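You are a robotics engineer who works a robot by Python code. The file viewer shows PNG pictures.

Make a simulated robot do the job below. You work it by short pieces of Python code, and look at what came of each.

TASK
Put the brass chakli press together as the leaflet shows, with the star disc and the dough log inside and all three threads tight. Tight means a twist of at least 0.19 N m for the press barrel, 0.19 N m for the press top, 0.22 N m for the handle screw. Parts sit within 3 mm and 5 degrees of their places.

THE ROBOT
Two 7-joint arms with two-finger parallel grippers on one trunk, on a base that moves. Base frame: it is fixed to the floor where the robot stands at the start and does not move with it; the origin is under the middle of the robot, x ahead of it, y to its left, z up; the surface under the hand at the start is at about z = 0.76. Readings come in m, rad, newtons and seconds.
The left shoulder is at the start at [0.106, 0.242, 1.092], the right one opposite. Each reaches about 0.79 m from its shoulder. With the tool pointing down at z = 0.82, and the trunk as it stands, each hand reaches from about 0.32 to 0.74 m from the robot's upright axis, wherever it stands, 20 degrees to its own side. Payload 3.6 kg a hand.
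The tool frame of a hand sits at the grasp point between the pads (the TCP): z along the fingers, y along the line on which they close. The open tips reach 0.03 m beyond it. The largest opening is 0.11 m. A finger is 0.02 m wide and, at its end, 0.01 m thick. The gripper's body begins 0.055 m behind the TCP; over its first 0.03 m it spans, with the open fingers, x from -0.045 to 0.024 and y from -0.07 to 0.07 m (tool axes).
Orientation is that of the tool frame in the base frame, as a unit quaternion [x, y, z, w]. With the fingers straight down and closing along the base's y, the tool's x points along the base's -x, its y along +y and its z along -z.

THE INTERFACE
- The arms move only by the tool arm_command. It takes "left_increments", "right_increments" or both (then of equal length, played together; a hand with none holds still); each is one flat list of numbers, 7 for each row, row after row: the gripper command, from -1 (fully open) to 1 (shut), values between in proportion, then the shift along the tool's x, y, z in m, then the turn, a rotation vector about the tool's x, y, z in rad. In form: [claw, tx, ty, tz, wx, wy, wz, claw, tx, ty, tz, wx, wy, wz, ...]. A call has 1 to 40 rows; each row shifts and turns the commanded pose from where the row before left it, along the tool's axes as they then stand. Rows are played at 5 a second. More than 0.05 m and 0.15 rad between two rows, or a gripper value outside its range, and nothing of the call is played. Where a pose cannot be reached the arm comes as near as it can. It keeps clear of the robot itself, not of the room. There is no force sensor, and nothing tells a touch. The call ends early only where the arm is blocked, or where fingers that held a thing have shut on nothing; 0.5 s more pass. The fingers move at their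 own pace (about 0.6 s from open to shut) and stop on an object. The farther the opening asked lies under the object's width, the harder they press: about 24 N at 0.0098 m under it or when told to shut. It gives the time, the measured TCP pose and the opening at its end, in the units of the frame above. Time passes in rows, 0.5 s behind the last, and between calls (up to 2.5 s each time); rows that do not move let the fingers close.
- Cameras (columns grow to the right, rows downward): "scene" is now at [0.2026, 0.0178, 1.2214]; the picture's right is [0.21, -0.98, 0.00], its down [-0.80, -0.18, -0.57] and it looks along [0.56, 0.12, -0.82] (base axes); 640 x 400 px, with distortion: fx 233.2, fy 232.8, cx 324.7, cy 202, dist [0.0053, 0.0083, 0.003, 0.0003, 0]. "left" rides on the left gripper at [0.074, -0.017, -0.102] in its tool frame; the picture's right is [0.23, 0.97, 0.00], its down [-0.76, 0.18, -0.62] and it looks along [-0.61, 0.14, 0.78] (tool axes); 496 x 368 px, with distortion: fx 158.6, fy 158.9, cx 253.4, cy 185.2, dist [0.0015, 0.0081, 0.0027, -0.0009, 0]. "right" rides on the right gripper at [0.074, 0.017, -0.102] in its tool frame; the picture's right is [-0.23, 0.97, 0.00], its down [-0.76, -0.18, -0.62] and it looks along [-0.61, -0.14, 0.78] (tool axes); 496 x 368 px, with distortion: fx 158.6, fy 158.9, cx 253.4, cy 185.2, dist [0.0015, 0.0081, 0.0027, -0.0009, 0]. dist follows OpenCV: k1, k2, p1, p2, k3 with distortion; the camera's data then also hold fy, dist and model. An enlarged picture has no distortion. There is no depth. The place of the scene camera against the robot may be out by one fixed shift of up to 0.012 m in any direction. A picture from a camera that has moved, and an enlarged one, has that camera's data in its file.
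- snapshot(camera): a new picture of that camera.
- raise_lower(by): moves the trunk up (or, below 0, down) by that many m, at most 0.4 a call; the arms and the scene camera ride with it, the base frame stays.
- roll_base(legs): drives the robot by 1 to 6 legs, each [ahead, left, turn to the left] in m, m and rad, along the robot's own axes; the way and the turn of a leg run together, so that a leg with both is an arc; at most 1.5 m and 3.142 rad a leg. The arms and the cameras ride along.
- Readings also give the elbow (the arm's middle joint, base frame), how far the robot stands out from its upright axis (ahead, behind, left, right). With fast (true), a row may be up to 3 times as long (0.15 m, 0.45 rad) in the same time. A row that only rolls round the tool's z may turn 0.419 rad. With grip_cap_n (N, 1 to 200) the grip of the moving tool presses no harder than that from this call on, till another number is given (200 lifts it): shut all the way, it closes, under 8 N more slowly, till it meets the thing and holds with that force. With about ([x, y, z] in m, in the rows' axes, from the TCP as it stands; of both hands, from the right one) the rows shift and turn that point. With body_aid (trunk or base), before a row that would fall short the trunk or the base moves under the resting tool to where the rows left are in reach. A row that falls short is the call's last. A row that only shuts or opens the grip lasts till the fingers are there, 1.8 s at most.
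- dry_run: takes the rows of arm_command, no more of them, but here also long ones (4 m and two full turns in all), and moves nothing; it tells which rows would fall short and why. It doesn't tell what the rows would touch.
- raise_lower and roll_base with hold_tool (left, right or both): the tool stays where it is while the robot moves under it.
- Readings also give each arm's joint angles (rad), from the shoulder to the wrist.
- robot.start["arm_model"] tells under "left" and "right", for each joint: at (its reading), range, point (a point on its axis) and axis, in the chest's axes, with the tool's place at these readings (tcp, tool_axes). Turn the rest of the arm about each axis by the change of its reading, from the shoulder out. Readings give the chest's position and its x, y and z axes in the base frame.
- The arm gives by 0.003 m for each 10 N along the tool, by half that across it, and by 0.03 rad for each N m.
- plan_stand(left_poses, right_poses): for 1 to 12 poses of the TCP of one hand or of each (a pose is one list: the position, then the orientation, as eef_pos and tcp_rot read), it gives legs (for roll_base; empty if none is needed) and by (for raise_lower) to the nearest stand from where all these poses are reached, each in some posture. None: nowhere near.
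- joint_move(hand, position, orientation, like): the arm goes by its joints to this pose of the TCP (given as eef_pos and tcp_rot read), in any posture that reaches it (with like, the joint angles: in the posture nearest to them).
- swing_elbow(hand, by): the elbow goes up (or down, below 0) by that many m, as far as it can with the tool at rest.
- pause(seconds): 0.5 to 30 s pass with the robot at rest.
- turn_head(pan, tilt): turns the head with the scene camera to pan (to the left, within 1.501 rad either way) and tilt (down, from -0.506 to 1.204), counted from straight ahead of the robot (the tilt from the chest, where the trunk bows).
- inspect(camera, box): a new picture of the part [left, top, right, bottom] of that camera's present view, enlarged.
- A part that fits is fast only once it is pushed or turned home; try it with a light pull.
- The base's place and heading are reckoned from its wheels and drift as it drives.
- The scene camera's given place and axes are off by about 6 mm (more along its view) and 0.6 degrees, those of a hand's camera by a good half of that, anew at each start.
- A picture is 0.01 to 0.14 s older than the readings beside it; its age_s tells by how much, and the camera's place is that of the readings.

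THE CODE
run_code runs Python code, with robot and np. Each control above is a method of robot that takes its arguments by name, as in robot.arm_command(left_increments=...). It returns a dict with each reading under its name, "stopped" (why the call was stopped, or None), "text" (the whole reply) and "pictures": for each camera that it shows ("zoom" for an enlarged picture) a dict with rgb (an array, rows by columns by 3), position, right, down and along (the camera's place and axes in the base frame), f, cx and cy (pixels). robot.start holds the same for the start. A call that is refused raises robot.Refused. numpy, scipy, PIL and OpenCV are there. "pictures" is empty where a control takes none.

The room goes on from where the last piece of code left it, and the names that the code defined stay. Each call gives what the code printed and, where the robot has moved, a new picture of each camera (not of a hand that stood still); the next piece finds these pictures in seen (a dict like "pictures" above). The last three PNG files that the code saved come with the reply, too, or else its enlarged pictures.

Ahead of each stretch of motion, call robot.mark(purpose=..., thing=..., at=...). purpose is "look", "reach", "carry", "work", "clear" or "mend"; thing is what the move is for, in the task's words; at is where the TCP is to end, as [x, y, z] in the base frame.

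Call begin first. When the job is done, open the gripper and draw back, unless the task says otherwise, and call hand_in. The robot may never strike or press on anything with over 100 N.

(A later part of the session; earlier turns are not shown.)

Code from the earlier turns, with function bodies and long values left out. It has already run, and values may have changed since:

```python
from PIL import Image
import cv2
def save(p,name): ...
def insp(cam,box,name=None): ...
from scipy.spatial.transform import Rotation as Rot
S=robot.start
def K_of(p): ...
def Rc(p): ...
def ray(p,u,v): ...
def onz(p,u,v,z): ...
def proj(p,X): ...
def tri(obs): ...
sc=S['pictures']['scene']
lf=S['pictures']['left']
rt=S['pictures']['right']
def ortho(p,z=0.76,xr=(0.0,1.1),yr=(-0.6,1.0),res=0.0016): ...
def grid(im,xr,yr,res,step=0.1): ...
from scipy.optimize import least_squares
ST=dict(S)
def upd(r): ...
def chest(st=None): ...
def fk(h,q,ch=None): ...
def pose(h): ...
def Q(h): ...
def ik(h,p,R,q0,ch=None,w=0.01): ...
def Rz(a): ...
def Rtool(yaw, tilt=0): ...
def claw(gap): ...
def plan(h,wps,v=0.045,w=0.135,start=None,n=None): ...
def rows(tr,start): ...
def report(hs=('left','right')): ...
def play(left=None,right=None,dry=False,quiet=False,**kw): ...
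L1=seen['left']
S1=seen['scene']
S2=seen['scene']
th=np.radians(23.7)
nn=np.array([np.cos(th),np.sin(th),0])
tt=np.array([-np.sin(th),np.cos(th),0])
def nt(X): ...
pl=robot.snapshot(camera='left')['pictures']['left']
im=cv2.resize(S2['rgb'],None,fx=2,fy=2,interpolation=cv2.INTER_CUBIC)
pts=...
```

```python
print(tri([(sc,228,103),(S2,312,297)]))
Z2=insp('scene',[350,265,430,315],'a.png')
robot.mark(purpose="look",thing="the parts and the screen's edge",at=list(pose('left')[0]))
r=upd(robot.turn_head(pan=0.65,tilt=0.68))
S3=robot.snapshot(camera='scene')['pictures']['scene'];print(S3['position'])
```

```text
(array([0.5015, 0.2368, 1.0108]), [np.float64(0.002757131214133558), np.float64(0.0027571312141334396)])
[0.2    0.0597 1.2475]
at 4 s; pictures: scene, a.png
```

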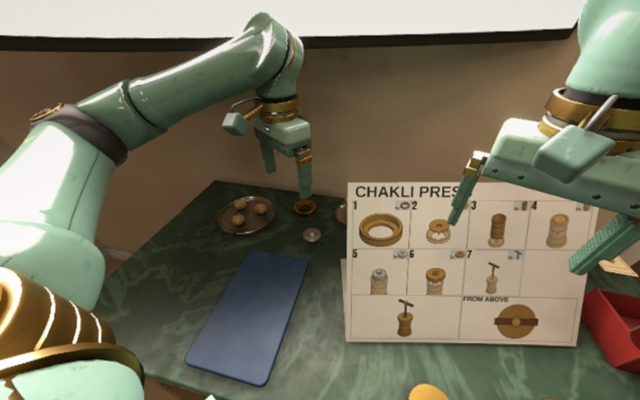

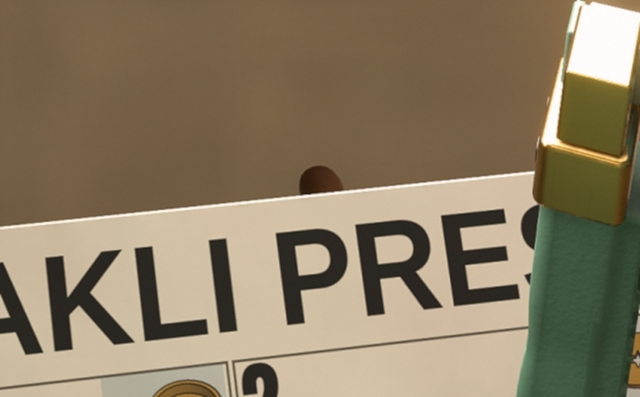

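```python
def plane(p,a,b):
    n=np.cross(ray(p,*a),ray(p,*b));n/=np.linalg.norm(n);return n,n@p['position']
n2,d2=plane(S2,(0,194),(460,166))
for uv in[(0,51),(150,51),(330,49),(450,45),(570,40)]:
    r=ray(S3,*uv);o=S3['position'];print(uv,o+r*(d2-n2@o)/(n2@r))
print('TL',tri([(sc,228,103),(S2,312,297),(S3,347,182)]))
print('handle tip ray',[onz(Z2,320,180,z) for z in(0.84,0.87,0.9)])
print('ring',tri([(S1,204,151),(L1,291,171),(S3,304,206),(lf,279,199)]))
```

```text
(0, 51) [0.2421 0.6497 1.2004]
(150, 51) [0.3673 0.5042 1.2048]
(330, 49) [0.5711 0.331  1.2029]
(450, 45) [0.7123 0.1805 1.2058]
(570, 40) [0.8798 0.0227 1.2065]
TL (array([0.5033, 0.2386, 1.0099]), [np.float64(0.002628478032032232), np.float64(0.003122358891802611), np.float64(0.0016424031903179935)])
handle tip ray [array([0.8276, 0.1668, 0.84  ]), array([0.7867, 0.1591, 0.87  ]), array([0.7459, 0.1515, 0.9   ])]
ring (array([0.6003, 0.4453, 0.7805]), [np.float64(0.0023354826729761586), np.float64(0.0006031724889713887), np.float64(0.004210805240395419), np.float64(0.0022626029327280158)])
at 4 s; pictures: none, as the robot has not moved
```

```python
def handcam_model(h,p):
    a,R=np.array(S[h+'_eef_pos']),Rot.from_quat(S[h+'_tcp_rot']).as_matrix()
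    return R.T@(p['position']-a),R.T@Rc(p)
HC={'left':handcam_model('left',lf),'right':handcam_model('right',rt)}
print(HC)
def simcam(h,p,R):
    t,C=HC[h];C=R@C
    return dict(position=np.array(p)+R@t,right=C[:,0],down=C[:,1],along=C[:,2],f=158.6,fy=158.9,cx=253.4,cy=185.2,dist=lf['dist'])
T=np.array([[0.6,0.447,0.77],[0.72,0.14,0.78],[0.74,0.14,0.9],[0.8,0.0,0.77],[0.88,-0.1,0.77]])
for yaw,tilt in[(-12,0),(-12,20),(-30,20),(-40,30),(-50,35),(10,0),(25,0),(40,0),(25,20),(10,30)]:
    print(yaw,tilt,proj(simcam('left',(0.55,0.41,0.90),Rtool(yaw,tilt)),T).round(0).tolist())
```

```text
{'left': (array([ 0.0738, -0.0178, -0.102 ]), array([[ 0.2277, -0.7614, -0.607 ],
       [ 0.9738,  0.1778,  0.1422],
       [-0.0004, -0.6235,  0.7818]])), 'right': (array([ 0.0724,  0.0169, -0.1002]), array([[-0.2271, -0.7611, -0.6076],
       [ 0.9739, -0.1772, -0.1419],
       [ 0.0003, -0.624 ,  0.7814]]))}
-12 0 [[276.0, 157.0], [118.0, 210.0], [69.0, 280.0], [77.0, 230.0], [57.0, 249.0]]
-12 20 [[285.0, 128.0], [133.0, 169.0], [108.0, 227.0], [102.0, 182.0], [91.0, 194.0]]
-30 20 [[296.0, 121.0], [177.0, 189.0], [165.0, 240.0], [160.0, 203.0], [155.0, 214.0]]
-40 30 [[310.0, 99.0], [202.0, 176.0], [197.0, 221.0], [191.0, 187.0], [190.0, 196.0]]
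-50 35 [[322.0, 82.0], [224.0, 171.0], [221.0, 214.0], [216.0, 182.0], [217.0, 190.0]]
10 0 [[262.0, 163.0], [50.0, 160.0], [-85.0, 239.0], [-48.0, 167.0], [-121.0, 184.0]]
25 0 [[253.0, 163.0], [-15.0, 98.0], [-441.0, 151.0], [-278.0, 44.0], [-665.0, -6.0]]
40 0 [[243.0, 162.0], [-134.0, -32.0], [-4962.0, -1203.0], [-1949.0, -918.0], [-13166.0, -5686.0]]
25 20 [[259.0, 133.0], [-49.0, 47.0], [-292.0, 133.0], [-420.0, -60.0], [-875.0, -151.0]]
10 30 [[275.0, 117.0], [51.0, 101.0], [5.0, 179.0], [-33.0, 97.0], [-72.0, 107.0]]
at 4 s; pictures: none, as the robot has not moved
```

```python
def tvclear(h,tr):
    q=Q(h);m=9
    for p,R,g in tr:
        w=p-0.19*R[:,2];dh=(0.885-w[0]-w[1])/1.414;dz=1.2-w[2]
        m=min(m,np.hypot(max(dh,0),max(dz,0)) if dh>0 else dz)
    return m
tr=plan('left',[((0.462,0.352,0.95),Rtool(-22,12),None),((0.565,0.39,0.92),Rtool(-45,40),None)])
print(tvclear('left',tr));d=play(left=tr,dry=True)
if 'every row' in d['text']:
    robot.mark(purpose="reach",thing="star disc",at=[0.565,0.39,0.92])
    r=play(left=tr)
```

```text
0.05874565517531335
8 rows; every row is in reach
left pos [0.5658 0.3896 0.9219] err mm [ 0.8 -0.4  1.9] rot err [0.0028 0.0035 0.0017] gap 0.1099 q [ 1.216  1.323 -0.932  1.7    2.108 -1.206 -0.209] elbow [0.1975, 0.5401, 1.0516]
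at 7 s; pictures: scene, left
```

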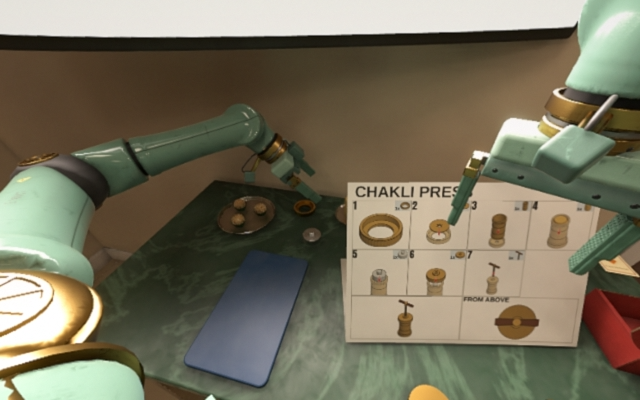

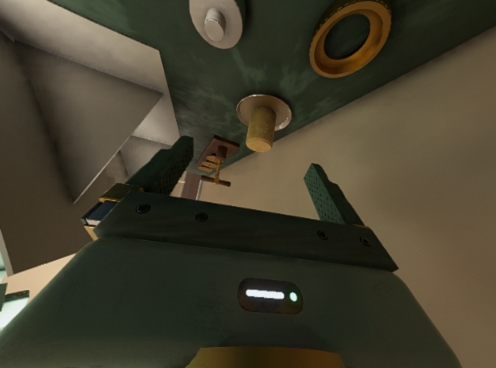

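```python
L2=seen['left']
def show(p,name,rot=True,gain=1.0,sc=2,pts=None,polys=None):
    im=np.clip(255*(p['rgb']/255.)**(1/gain),0,255).astype(np.uint8)
    im=cv2.resize(im,None,fx=sc,fy=sc,interpolation=cv2.INTER_CUBIC)
    if pts is not None:
        for u,v in proj(p,np.array(pts)): cv2.circle(im,(int((u+.5)*sc),int((v+.5)*sc)),3,(255,0,0),1)
    for P in polys or []:
        uv=((proj(p,np.array(P))+.5)*sc-.5)*16
        cv2.polylines(im,[uv.round().astype(np.int32)],False,(0,255,255),1,cv2.LINE_AA,4)
    if rot: im=im[::-1,::-1]
    Image.fromarray(im).save(name)
ZR=insp('left',[172,128,258,192]);show(ZR,'a.png',False,1.5)
ZD=insp('left',[218,88,308,156]);show(ZD,'b.png',False,1.5)
ZG=insp('left',[292,0,408,86]);show(ZG,'c.png',False,1.5)
ZP=insp('left',[175,0,255,60])
```

```text
at 7 s; pictures: a.png, b.png, c.png
```

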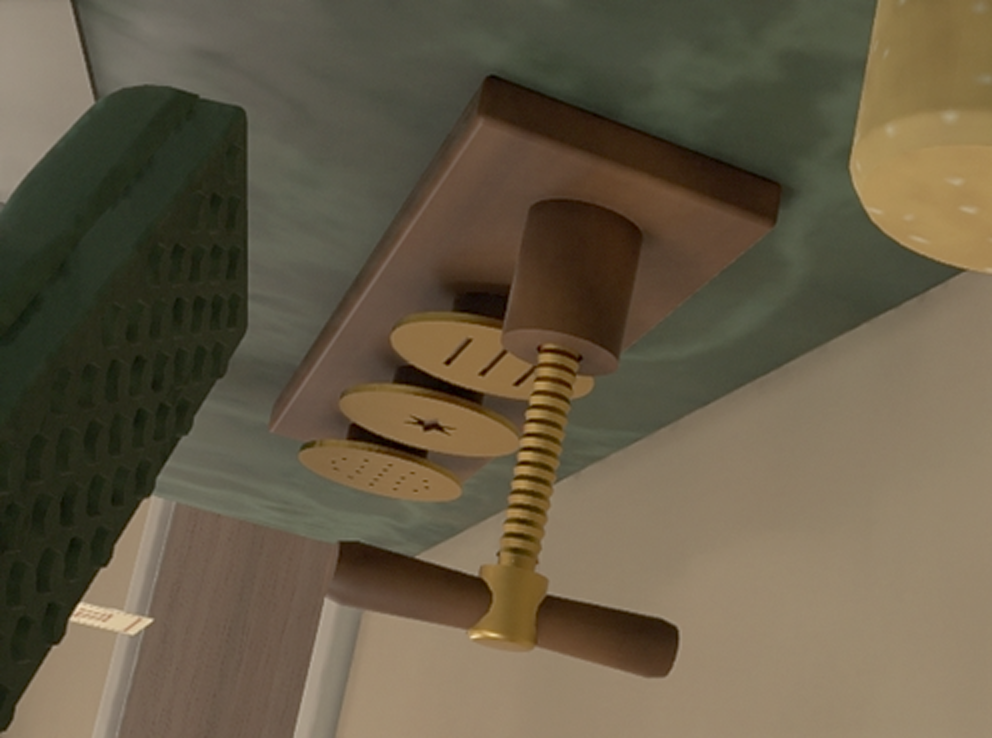

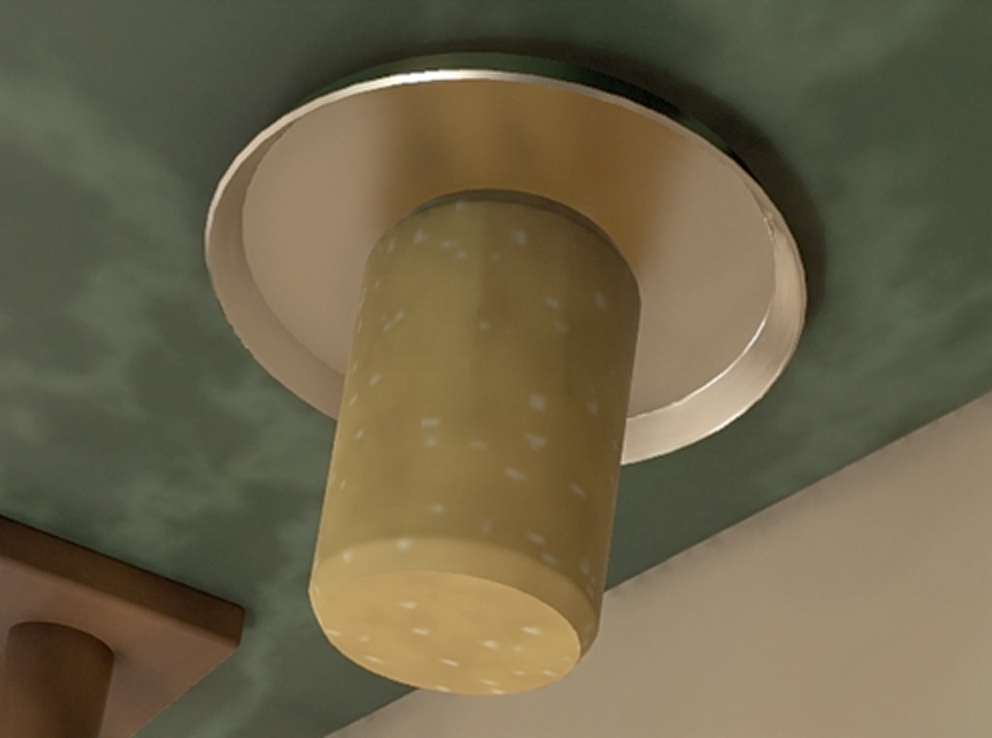

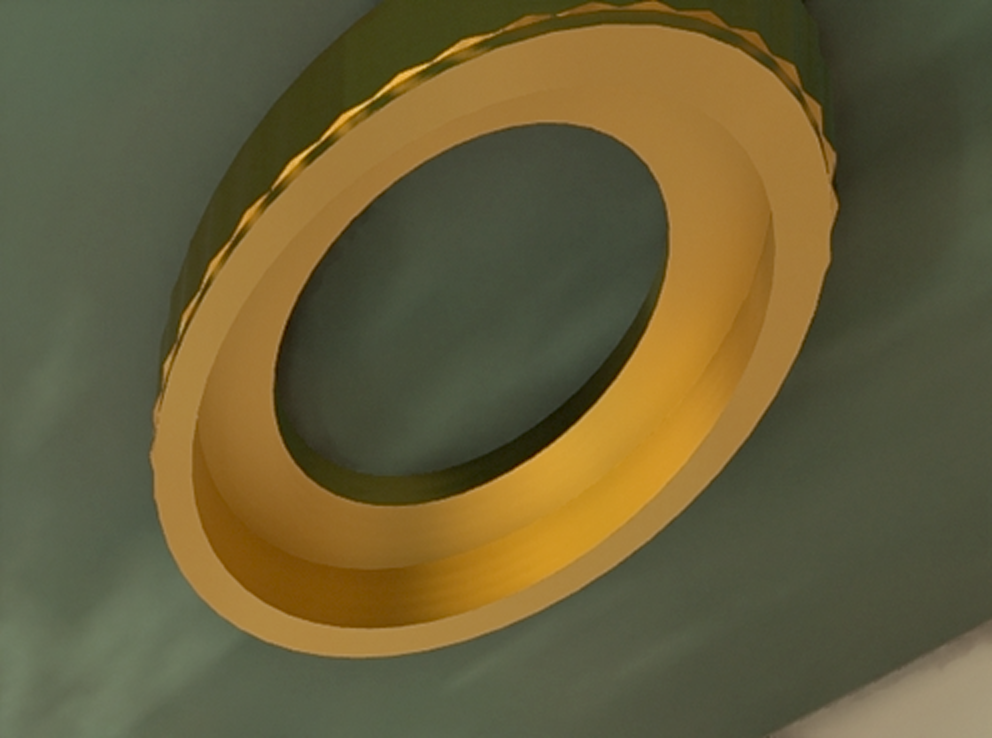

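```python
def D(U,V): return (U+.5)/2-.5,(V+.5)/2-.5
def vert(p,uv,xy):
    r=ray(p,*uv);o=p['position'];s=((np.array(xy[:2])-o[:2])@r[:2])/(r[:2]@r[:2]);return o+s*r
a=onz(ZR,*D(490,75),0.76);b=onz(ZR,*D(781,185),0.76);print(a,b,np.linalg.norm(a-b),vert(ZR,D(480,115),a),vert(ZR,D(775,226),b))
c=onz(ZR,*D(270,432),0.772);print(c,np.linalg.norm(c-a),np.degrees(np.arctan2(*(c-a)[[1,0]])))
def circfit(P):
    P=np.array(P)[:,:2];A=np.c_[2*P,np.ones(len(P))];s=np.linalg.lstsq(A,(P**2).sum(1),rcond=None)[0];r=np.sqrt(s[2]+s[0]**2+s[1]**2)
    return s[:2],round(r,4),round(np.abs(np.linalg.norm(P-s[:2],axis=1)-r).max(),4)
for z in(0.785,0.79,0.795,0.8): print(z,'star',onz(ZR,*D(432,425),z),'slot',onz(ZR,*D(492,361),z),'holes',onz(ZR,*D(381,474),z))
for z in(0.8,0.81,0.82): print('socket',onz(ZR,*D(560,353),z))
for z in(0.88,0.89,0.9): print('head',onz(ZR,*D(503,641),z),onz(ZR,*D(335,570),z-0.009),onz(ZR,*D(675,650),z-0.009))
print('ring outer',circfit([onz(ZG,*D(*u),0.779) for u in[(152,460),(230,617),(355,657),(600,568),(790,340),(833,180),(760,58),(630,25),(400,100),(230,270)]]))
print('ring inner',circfit([onz(ZG,*D(*u),0.779) for u in[(192,460),(250,590),(365,628),(560,560),(730,375),(775,230)]]))
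print('ring hole',circfit([onz(ZG,*D(*u),0.765) for u in[(273,385),(395,505),(560,435),(668,230),(550,122),(380,190)]]))
print('leaflet foot',onz(L2,160,50,0.76),onz(L2,180,137,0.76))
```

```text
[0.6915 0.1532 0.76  ] [0.7541 0.1845 0.76  ] 0.07000485356621743 [0.6913 0.153  0.7697] [0.7543 0.1847 0.7704]
[ 0.8228 -0.107   0.772 ] 0.2916787109703094 -63.23272024114064
0.785 star [0.8063 0.0047 0.785 ] slot [0.7717 0.0713 0.785 ] holes [ 0.8392 -0.0615  0.785 ]
0.79 star [0.7962 0.0184 0.79  ] slot [0.7626 0.083  0.79  ] holes [ 0.8281 -0.0459  0.79  ]
0.795 star [0.7861 0.032  0.795 ] slot [0.7535 0.0946 0.795 ] holes [ 0.817  -0.0303  0.795 ]
0.8 star [0.7759 0.0457 0.8   ] slot [0.7444 0.1063 0.8   ] holes [ 0.8059 -0.0147  0.8   ]
socket [0.7454 0.1298 0.8   ]
socket [0.7271 0.1516 0.81  ]
socket [0.7088 0.1734 0.82  ]
head [0.7202 0.1603 0.88  ] [0.6948 0.133  0.871 ] [0.7613 0.1705 0.871 ]
head [0.6853 0.2018 0.89  ] [0.6669 0.1733 0.881 ] [0.7252 0.2062 0.881 ]
head [0.6504 0.2433 0.9   ] [0.6389 0.2136 0.891 ] [0.6892 0.2419 0.891 ]
ring outer (array([0.6026, 0.4462]), np.float64(0.0318), np.float64(0.0008))
ring inner (array([0.6023, 0.446 ]), np.float64(0.0276), np.float64(0.0005))
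ring hole (array([0.6059, 0.4458]), np.float64(0.0198), np.float64(0.0001))
leaflet foot [0.5152 0.2484 0.76  ] [0.6638 0.042  0.76  ]
at 7 s; pictures: none, as the robot has not moved
```

```python
S4=robot.snapshot(camera='scene')['pictures']['scene']
def box(c0,c1):
    (x0,y0,z0),(x1,y1,z1)=c0,c1
    return np.array([[x0,y0,z0],[x1,y0,z0],[x1,y1,z0],[x0,y1,z0],[x0,y0,z0],[x0,y0,z1],[x1,y0,z1],[x1,y0,z0],[x1,y0,z1],[x1,y1,z1],[x1,y1,z0],[x1,y1,z1],[x0,y1,z1],[x0,y1,z0],[x0,y1,z1],[x0,y0,z1]])
def hand_polys(h,p,R,g):
    t,C=HC[h];t=np.array([0.074,-0.017 if h=='left' else 0.017,-0.102])
    B=[box((-0.024,-0.07,-0.11),(0.024,0.07,-0.055)),box((-0.01,g/2,-0.055),(0.01,g/2+0.01,0.03)),box((-0.01,-g/2-0.01,-0.055),(0.01,-g/2,0.03)),box((-0.018,-0.018,-0.024),(0.018,0.018,0))@C.T+t]
    return [b@R.T+p for b in B]
ZL=insp('scene',[210,100,340,210]);show(ZL,'a.png',False,1.4,polys=hand_polys('left',*pose('left'),0.11))
ZH=insp('scene',[440,70,640,280]);show(ZH,'b.png',False,1.2,polys=hand_polys('right',*pose('right'),0.11))
show(S2,'c.png',False,1.2,polys=hand_polys('right',*pose('right'),0.11)+hand_polys('left',np.array([0.4583,0.3505,1.0149]),Rot.from_quat([0.109,0.994,-0.004,-0.002]).as_matrix(),0.11))
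```

```text
at 7 s; pictures: a.png, b.png, c.png
```

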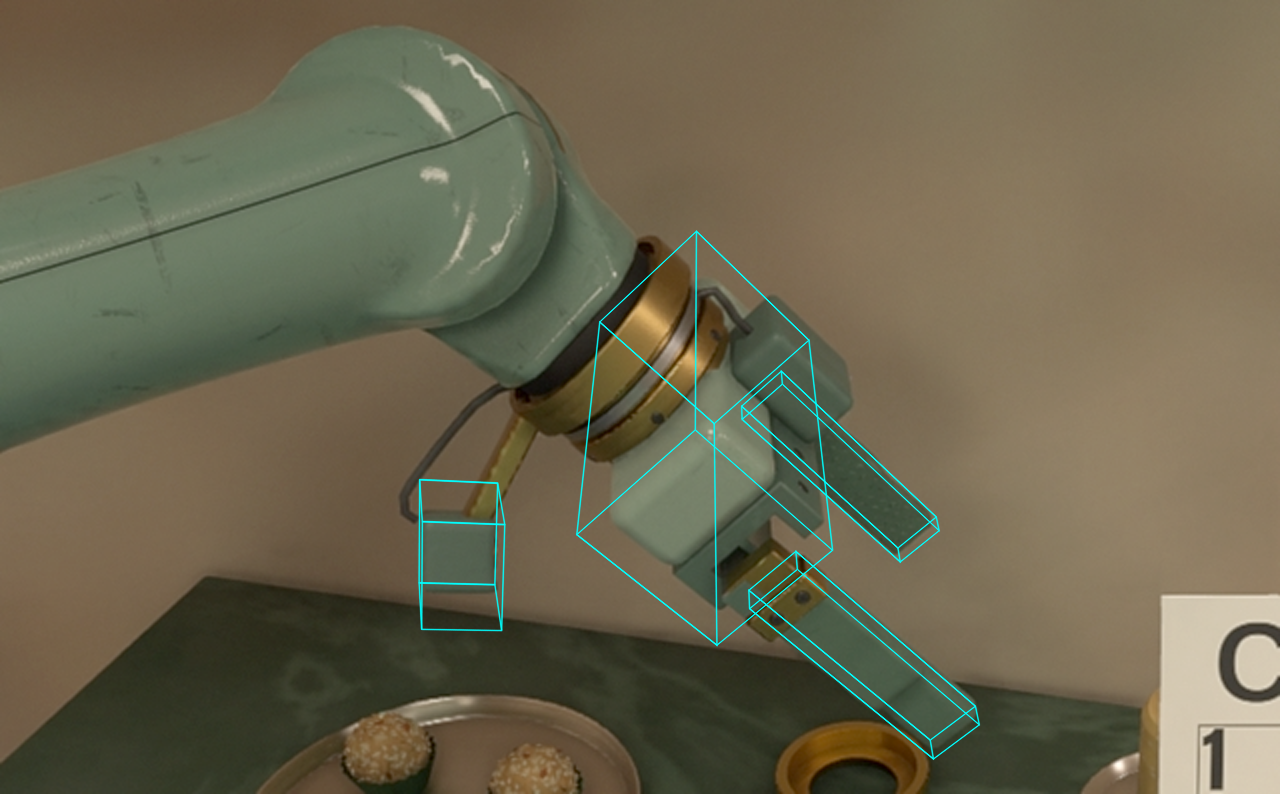

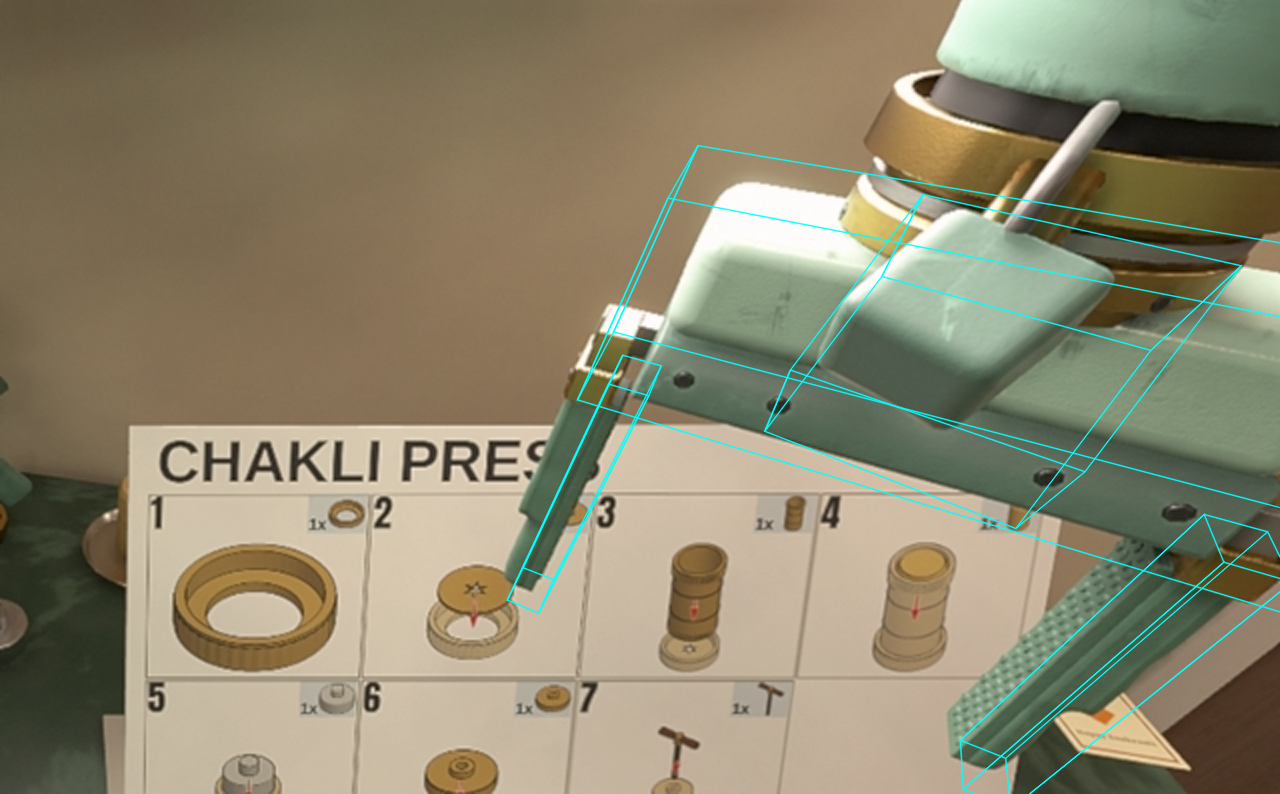

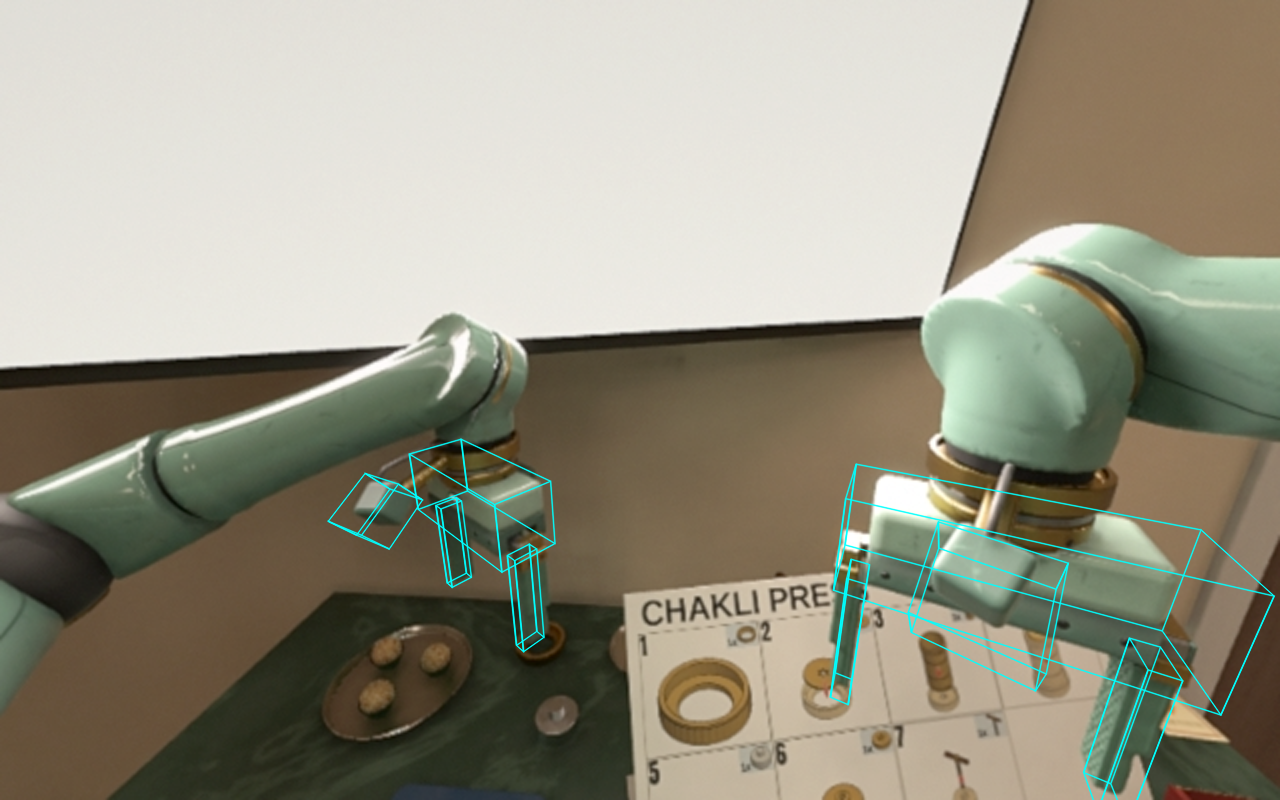

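```python
ZB=insp('right',[130,55,202,115]);show(ZB,'a.png',False,1.3)
ZT=insp('right',[190,0,260,60]);show(ZT,'b.png',False,1.0)
show(ZP,'c.png',False,1.5)
```

```text
at 7 s; pictures: a.png, b.png, c.png
```

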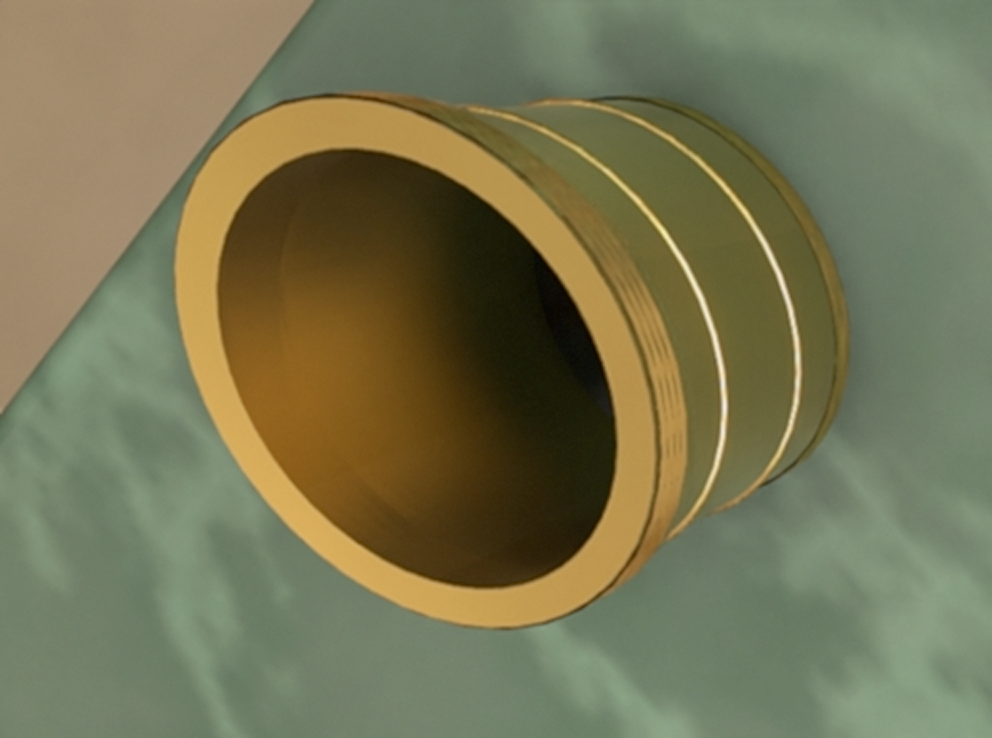

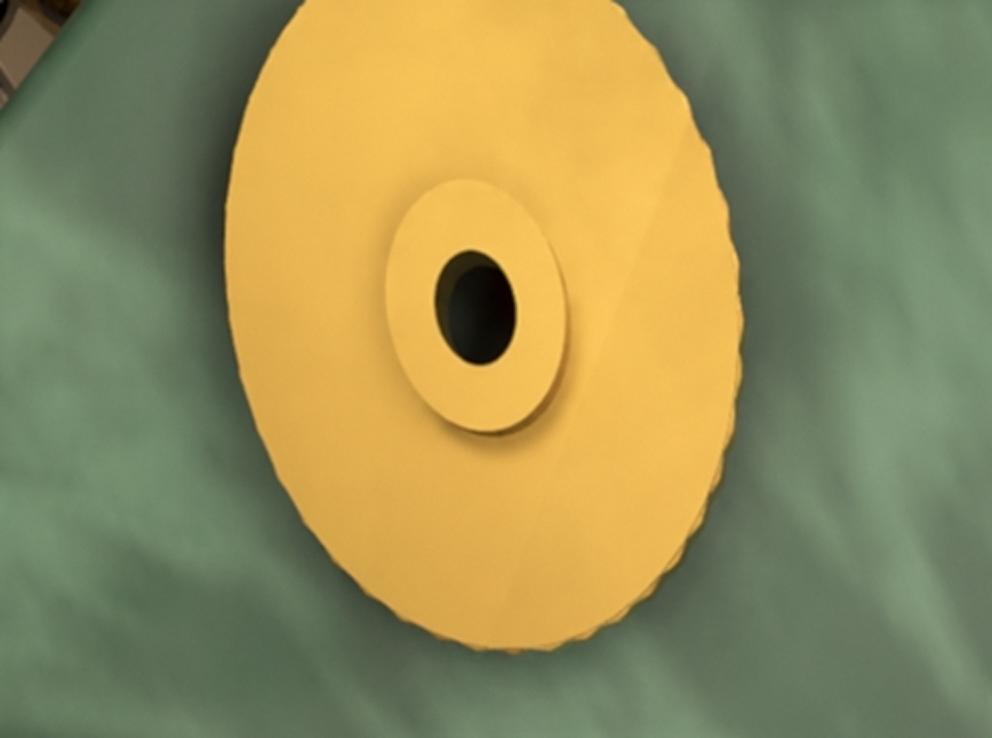

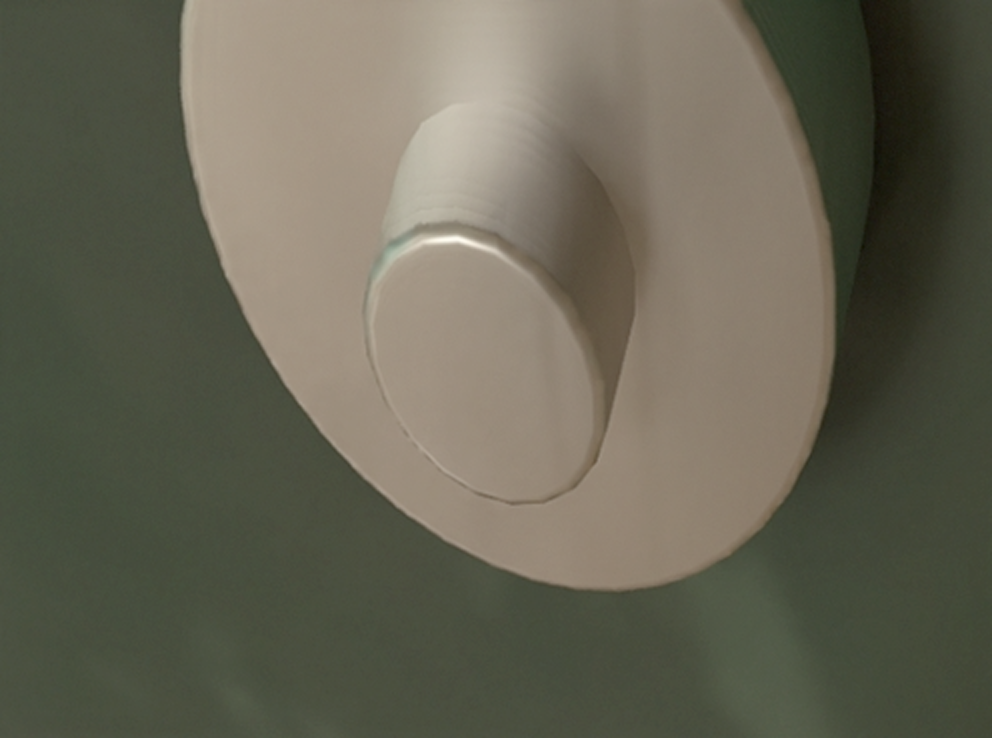

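```python
def cf(p,pts,z): return circfit([onz(p,*D(*u),z) for u in pts])
bo=[(175,265),(215,148),(335,96),(500,160),(610,295),(660,470),(620,572),(510,628),(340,567),(220,420)]
bi=[(217,295),(345,148),(500,212),(617,450),(505,587),(330,512)]
for z in(0.84,0.85,0.86): print(z,'barrel top',cf(ZB,bo,z),cf(ZB,bi,z))
print('bottom',cf(ZB,[(640,97),(740,138),(810,220),(848,320),(840,400),(800,460)],0.76))
print('bottom2',cf(ZB,[(640,98),(730,140),(805,230),(837,330),(825,420),(790,467)],0.769))
for z in(0.79,0.795): print('band1',cf(ZB,[(575,102),(680,150),(760,240),(799,360),(780,455),(740,500)],z))
for z in(0.815,0.82): print('band2',cf(ZB,[(480,109),(590,160),(680,260),(725,400),(705,495),(675,535)],z))
to=[(260,65),(225,240),(245,390),(335,560),(515,650),(660,575),(738,330),(685,97)]
for z in(0.776,0.78):print('top',cf(ZT,to,z))
for z in(0.784,0.79):print('boss',cf(ZT,[(385,290),(465,179),(565,310),(490,431),(415,390),(535,220)],z),cf(ZT,[(434,300),(470,250),(517,310),(480,365)],z))
for z in(0.775,0.78,0.785): print('piston',z,cf(ZP,[(181,60),(225,270),(350,465),(615,590),(780,500),(835,320),(795,105)],z))
for z in(0.79,0.795): print('knob',z,cf(ZP,[(363,315),(450,222),(560,280),(607,420),(520,504),(410,440)],z))
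for z in(0.82,0.825,0.83): print('dough top',z,cf(ZD,[(325,615),(410,571),(530,595),(580,650),(490,694),(380,672)],z))
print('dough bot',cf(ZD,[(370,255),(420,207),(490,189),(570,210),(630,265)],0.764))
print('saucer',cf(ZD,[(205,240),(300,105),(460,70),(680,125),(805,300),(720,430),(260,365)],0.77))
for z in(0.785,0.79): print('disc',cf(ZR,[(340,407),(385,390),(470,405),(515,432),(480,456),(400,443)],z))
```

```text
0.84 barrel top (array([ 0.4014, -0.1523]), np.float64(0.0319), np.float64(0.0006)) (array([ 0.4013, -0.1523]), np.float64(0.0264), np.float64(0.0006))
0.85 barrel top (array([ 0.4014, -0.1471]), np.float64(0.0309), np.float64(0.0006)) (array([ 0.4013, -0.1472]), np.float64(0.0255), np.float64(0.0006))
0.86 barrel top (array([ 0.4015, -0.142 ]), np.float64(0.0299), np.float64(0.0006)) (array([ 0.4013, -0.142 ]), np.float64(0.0247), np.float64(0.0006))
bottom (array([ 0.401 , -0.1432]), np.float64(0.0281), np.float64(0.0004))
bottom2 (array([ 0.401 , -0.1423]), np.float64(0.0282), np.float64(0.0001))
band1 (array([ 0.4015, -0.1431]), np.float64(0.0284), np.float64(0.0003))
band1 (array([ 0.4015, -0.141 ]), np.float64(0.028), np.float64(0.0003))
band2 (array([ 0.4015, -0.1482]), np.float64(0.0294), np.float64(0.0002))
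band2 (array([ 0.4015, -0.1459]), np.float64(0.029), np.float64(0.0002))
top (array([ 0.3474, -0.026 ]), np.float64(0.0353), np.float64(0.0002))
top (array([ 0.348 , -0.0255]), np.float64(0.0349), np.float64(0.0002))
boss (array([ 0.3476, -0.026 ]), np.float64(0.0121), np.float64(0.0001)) (array([ 0.3475, -0.026 ]), np.float64(0.0055), np.float64(0.0))
boss (array([ 0.3484, -0.0254]), np.float64(0.0119), np.float64(0.0001)) (array([ 0.3484, -0.0253]), np.float64(0.0055), np.float64(0.0))
piston 0.775 (array([0.5254, 0.3477]), np.float64(0.0246), np.float64(0.0002))
piston 0.78 (array([0.5238, 0.3509]), np.float64(0.0239), np.float64(0.0002))
piston 0.785 (array([0.5221, 0.3541]), np.float64(0.0232), np.float64(0.0002))
knob 0.79 (array([0.5245, 0.3497]), np.float64(0.009), np.float64(0.0002))
knob 0.795 (array([0.5227, 0.3532]), np.float64(0.0087), np.float64(0.0002))
dough top 0.82 (array([0.6852, 0.3007]), np.float64(0.0221), np.float64(0.0002))
dough top 0.825 (array([0.6769, 0.3068]), np.float64(0.0213), np.float64(0.0002))
dough top 0.83 (array([0.6687, 0.3129]), np.float64(0.0205), np.float64(0.0002))
dough bot (array([0.671 , 0.3106]), np.float64(0.0226), np.float64(0.0006))
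saucer (array([0.6681, 0.3129]), np.float64(0.0496), np.float64(0.0003))
disc (array([0.8059, 0.0051]), np.float64(0.0289), np.float64(0.0018))
disc (array([0.7958, 0.0187]), np.float64(0.028), np.float64(0.0017))
at 7 s; pictures: none, as the robot has not moved
```

```python
def mount(h,p):
    a,R=pose(h);return R.T@(p['position']-a),Rot.from_matrix((R.T@Rc(p))@HC[h][1].T).as_rotvec()
def hz(h,box):
    p=insp(h,[int(round(x)) for x in box]);p['hand']=h;p['tp'],p['tR']=pose(h);p['gap']=ST[h+'_finger_gap'];return p
FL1=hz('left',[125,128,211,192]);FL2=hz('left',[280,155,366,219])
print(mount('left',FL1),mount('right',ZB))
show(FL1,'a.png',False,1.8,polys=hand_polys('left',*pose('left'),0.11)[1:3]);show(FL2,'b.png',False,1.8,polys=hand_polys('left',*pose('left'),0.11)[1:3])
q=np.array([1.88,1.19,-1.278,1.939,2.67,-2.431,1.494])
for p,R,g in tr: q,e=ik('left',p,R,q)
print(q,Q('left'))
```

```text
(array([ 0.0744, -0.0185, -0.1022]), array([-0.0022, -0.0021, -0.0008])) (array([ 0.0732,  0.0158, -0.101 ]), array([ 0.0001,  0.0024, -0.001 ]))
[ 1.3271  1.3431 -1.0727  1.6946  2.1375 -1.163  -0.2473] [ 1.216  1.323 -0.932  1.7    2.108 -1.206 -0.209]
at 7 s; pictures: a.png, b.png
```

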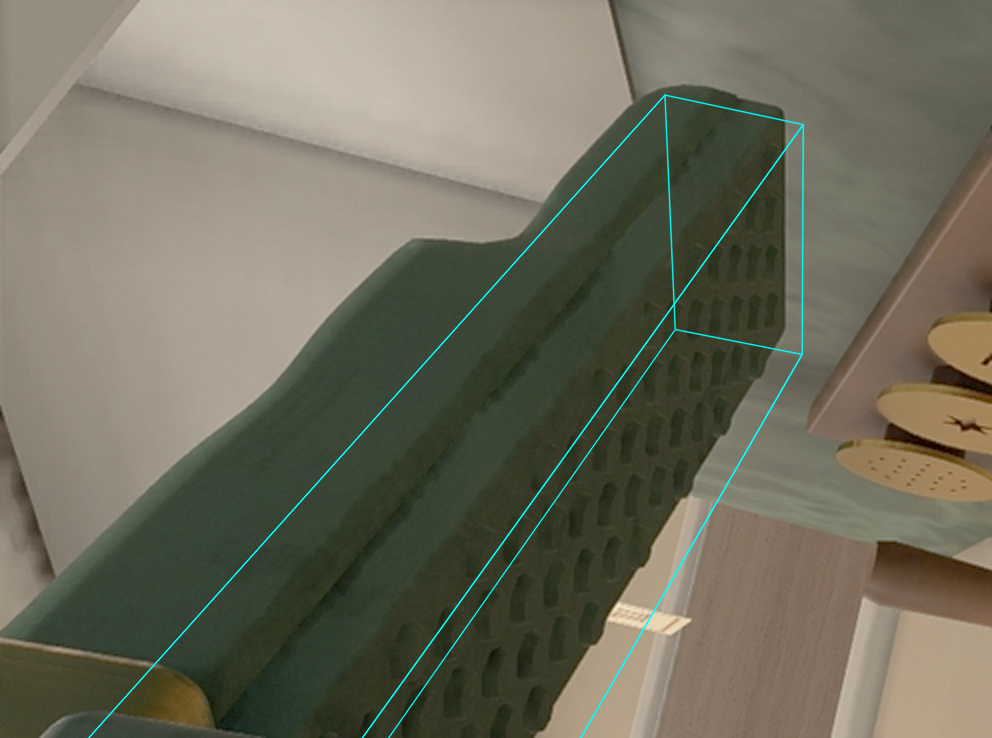

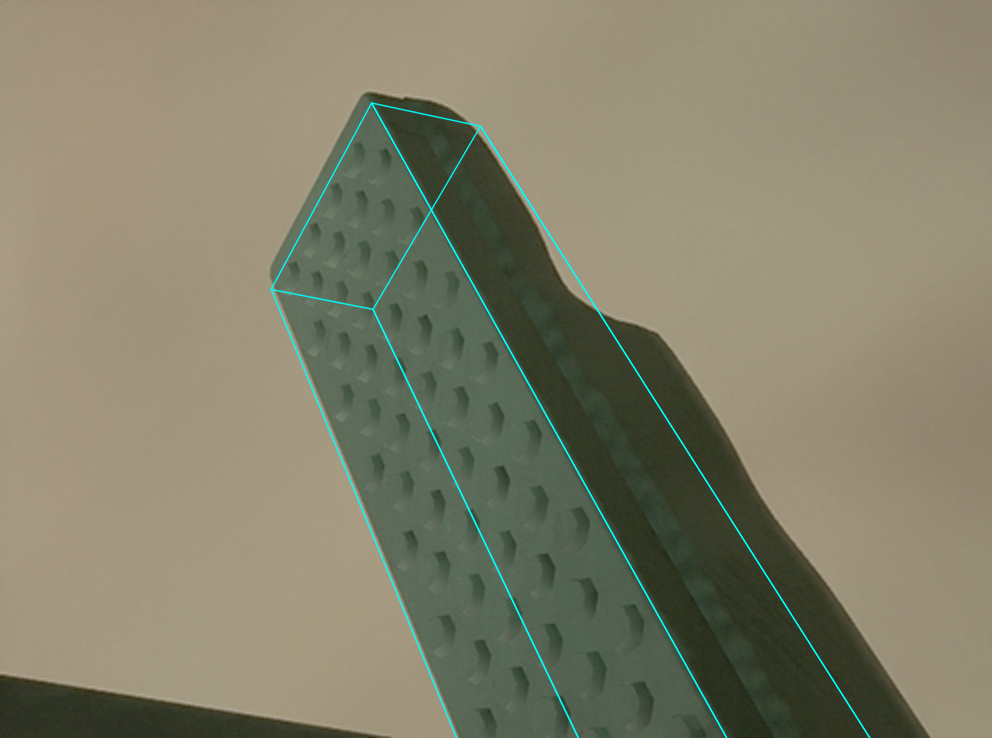

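```python
from scipy.ndimage import map_coordinates, gaussian_filter
def circ(c,r,n=(0,0,1),a0=0,a1=360,N=73):
    n=np.array(n,float);n/=np.linalg.norm(n);u=np.array([1.,0,0])-n*n[0];u/=np.linalg.norm(u);v=np.cross(n,u)
    a=np.radians(np.linspace(a0,a1,N));return np.array(c)+r*(np.outer(np.cos(a),u)+np.outer(np.sin(a),v))
def edges(p,P,w=5,thr=2.0):
    if '_g' not in p: p['_g']=gaussian_filter(255*(p['rgb']/255.)**0.7,(0.8,0.8,0))
    uv=proj(p,P);tg=np.gradient(uv,axis=0);nr=np.c_[tg[:,1],-tg[:,0]];nr/=np.linalg.norm(nr,axis=1)[:,None]
    s=np.arange(-w,w+.01,0.25);out=[];H,W=p['rgb'].shape[:2]
    for a,b in zip(uv,nr):
        q=a+s[:,None]*b
        if q.min()<1 or q[:,0].max()>W-2 or q[:,1].max()>H-2: continue
        pr=np.array([map_coordinates(p['_g'][...,k],[q[:,1],q[:,0]],order=1) for k in range(3)])
        g=gaussian_filter(np.linalg.norm(np.gradient(pr,axis=1),axis=0)*4,2);i=g.argmax()
        if g[i]>thr and 0<i<len(s)-1: out.append(q[i])
    return np.array(out).reshape(-1,2)
def rays(p,uv):
    uv=np.asarray(uv,float).reshape(-1,2)
    if p.get('dist') is not None: xy=cv2.undistortPoints(uv[:,None],K_of(p),np.array(p['dist'],float))[:,0]
    else: xy=np.c_[(uv[:,0]-p['cx'])/p['f'],(uv[:,1]-p['cy'])/p.get('fy',p['f'])]
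    r=np.c_[xy,np.ones(len(xy))]@Rc(p).T;return r/np.linalg.norm(r,axis=1)[:,None]
def cres(p,uv,c,r,n=(0,0,1)):
    # signed distance (m) between each ray and the circle
    n=np.array(n,float);n/=np.linalg.norm(n);R=rays(p,uv);o=p['position']
    X=o+R*(((np.array(c)-o)@n)/(R@n))[:,None];d=X-c;l=np.linalg.norm(d,axis=1);e=d/l[:,None]
    m=np.cross(np.cross(n,e),R);m/=np.linalg.norm(m,axis=1)[:,None]
    return (l-r)*np.abs((m*e).sum(1))
def fitc(p,c,r,free='xyr',n=(0,0,1),arcs=((0,360),),ws=(8,4,2),thr=2.0):
    x=np.r_[c,r].astype(float);ix=['xyzr'.index(k) for k in free]
    for w in ws:
        uv=np.vstack([edges(p,circ(x[:3],x[3],n,a,b,max(6,int((b-a)/3))),w,thr) for a,b in arcs])
        def f(y):
            z=x.copy();z[ix]=y;return cres(p,uv,z[:3],z[3],n)*1000
        s=least_squares(f,x[ix],loss='cauchy',f_scale=0.15,x_scale=0.001);x[ix]=s.x
    ok=np.abs(s.fun)<0.3
    return dict(c=x[:3].copy(),r=x[3],uv=uv[ok],p=p,n=n,txt='c %s r %.5f inl %d/%d rms %.3f'%(x[:3],x[3],ok.sum(),len(ok),np.sqrt((s.fun[ok]**2).mean())))
ZG['hand']='left';ZG['tp'],ZG['tR']=pose('left')
for p in(ZR,ZD,ZP): p['hand']='left';p['tp'],p['tR']=pose('left')
def go(left=None,right=None,v=0.045,w=0.135,hold=0,**kw):
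    T={}
    for h,x in(('left',left),('right',right)):
        if x: t=plan(h,x,v,w);T[h]=t+[t[-1]]*hold
    d=play(**T,dry=True)
    if 'every row is in reach' not in d['text']: raise Exception('not in reach')
    return play(**T,**kw)
RG=np.array([0.6025,0.446,0.76]);Rg=Rtool(0,65)
play(left=plan('left',[((0.58,0.446,0.835),Rg,0.09),((0.5865,0.446,0.7835),None,None)]),dry=True)
robot.mark(purpose="reach",thing="press base ring",at=[0.58,0.446,0.835])
r=go(left=[((0.58,0.446,0.835),Rg,0.09)])
```

```text
9 rows; every row is in reach
8 rows; every row is in reach
left pos [0.5818 0.445  0.8364] err mm [ 1.8 -1.   1.4] rot err [-0.     -0.0016 -0.    ] gap 0.0911 q [ 0.538  1.339 -0.698  1.868  0.176 -0.522  1.487] elbow [0.1532, 0.5414, 1.0132]
at 9 s; pictures: scene, left
```

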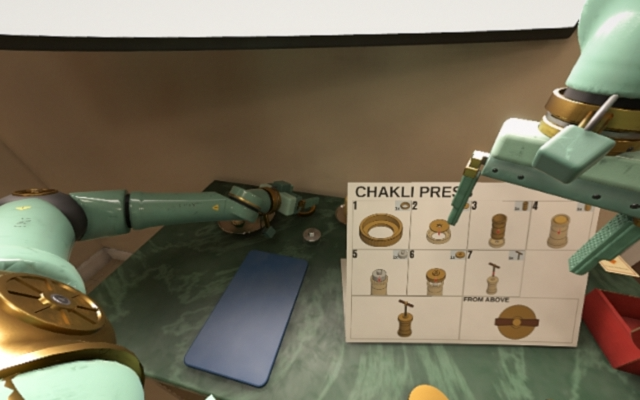

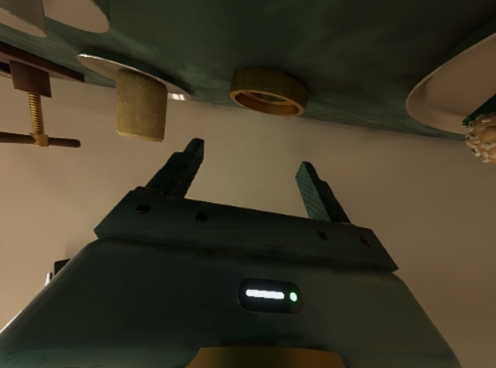

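```python
L3=seen['left']
ZG2=hz('left',[220,56,318,128]);ZD2=hz('left',[70,48,200,148]);ZS2=hz('left',[0,45,130,155])
print(mount('left',ZG2))
show(ZG2,'a.png',False,1.8,polys=[circ(RG+[0,0,0.019],0.0318),circ(RG,0.0318)]);show(ZD2,'b.png',False,1.6);show(ZS2,'c.png',False,1.6)
```

```text
(array([ 0.0738, -0.0176, -0.1031]), array([ 0.0012,  0.0021, -0.0024]))
at 9 s; pictures: a.png, b.png, c.png
```

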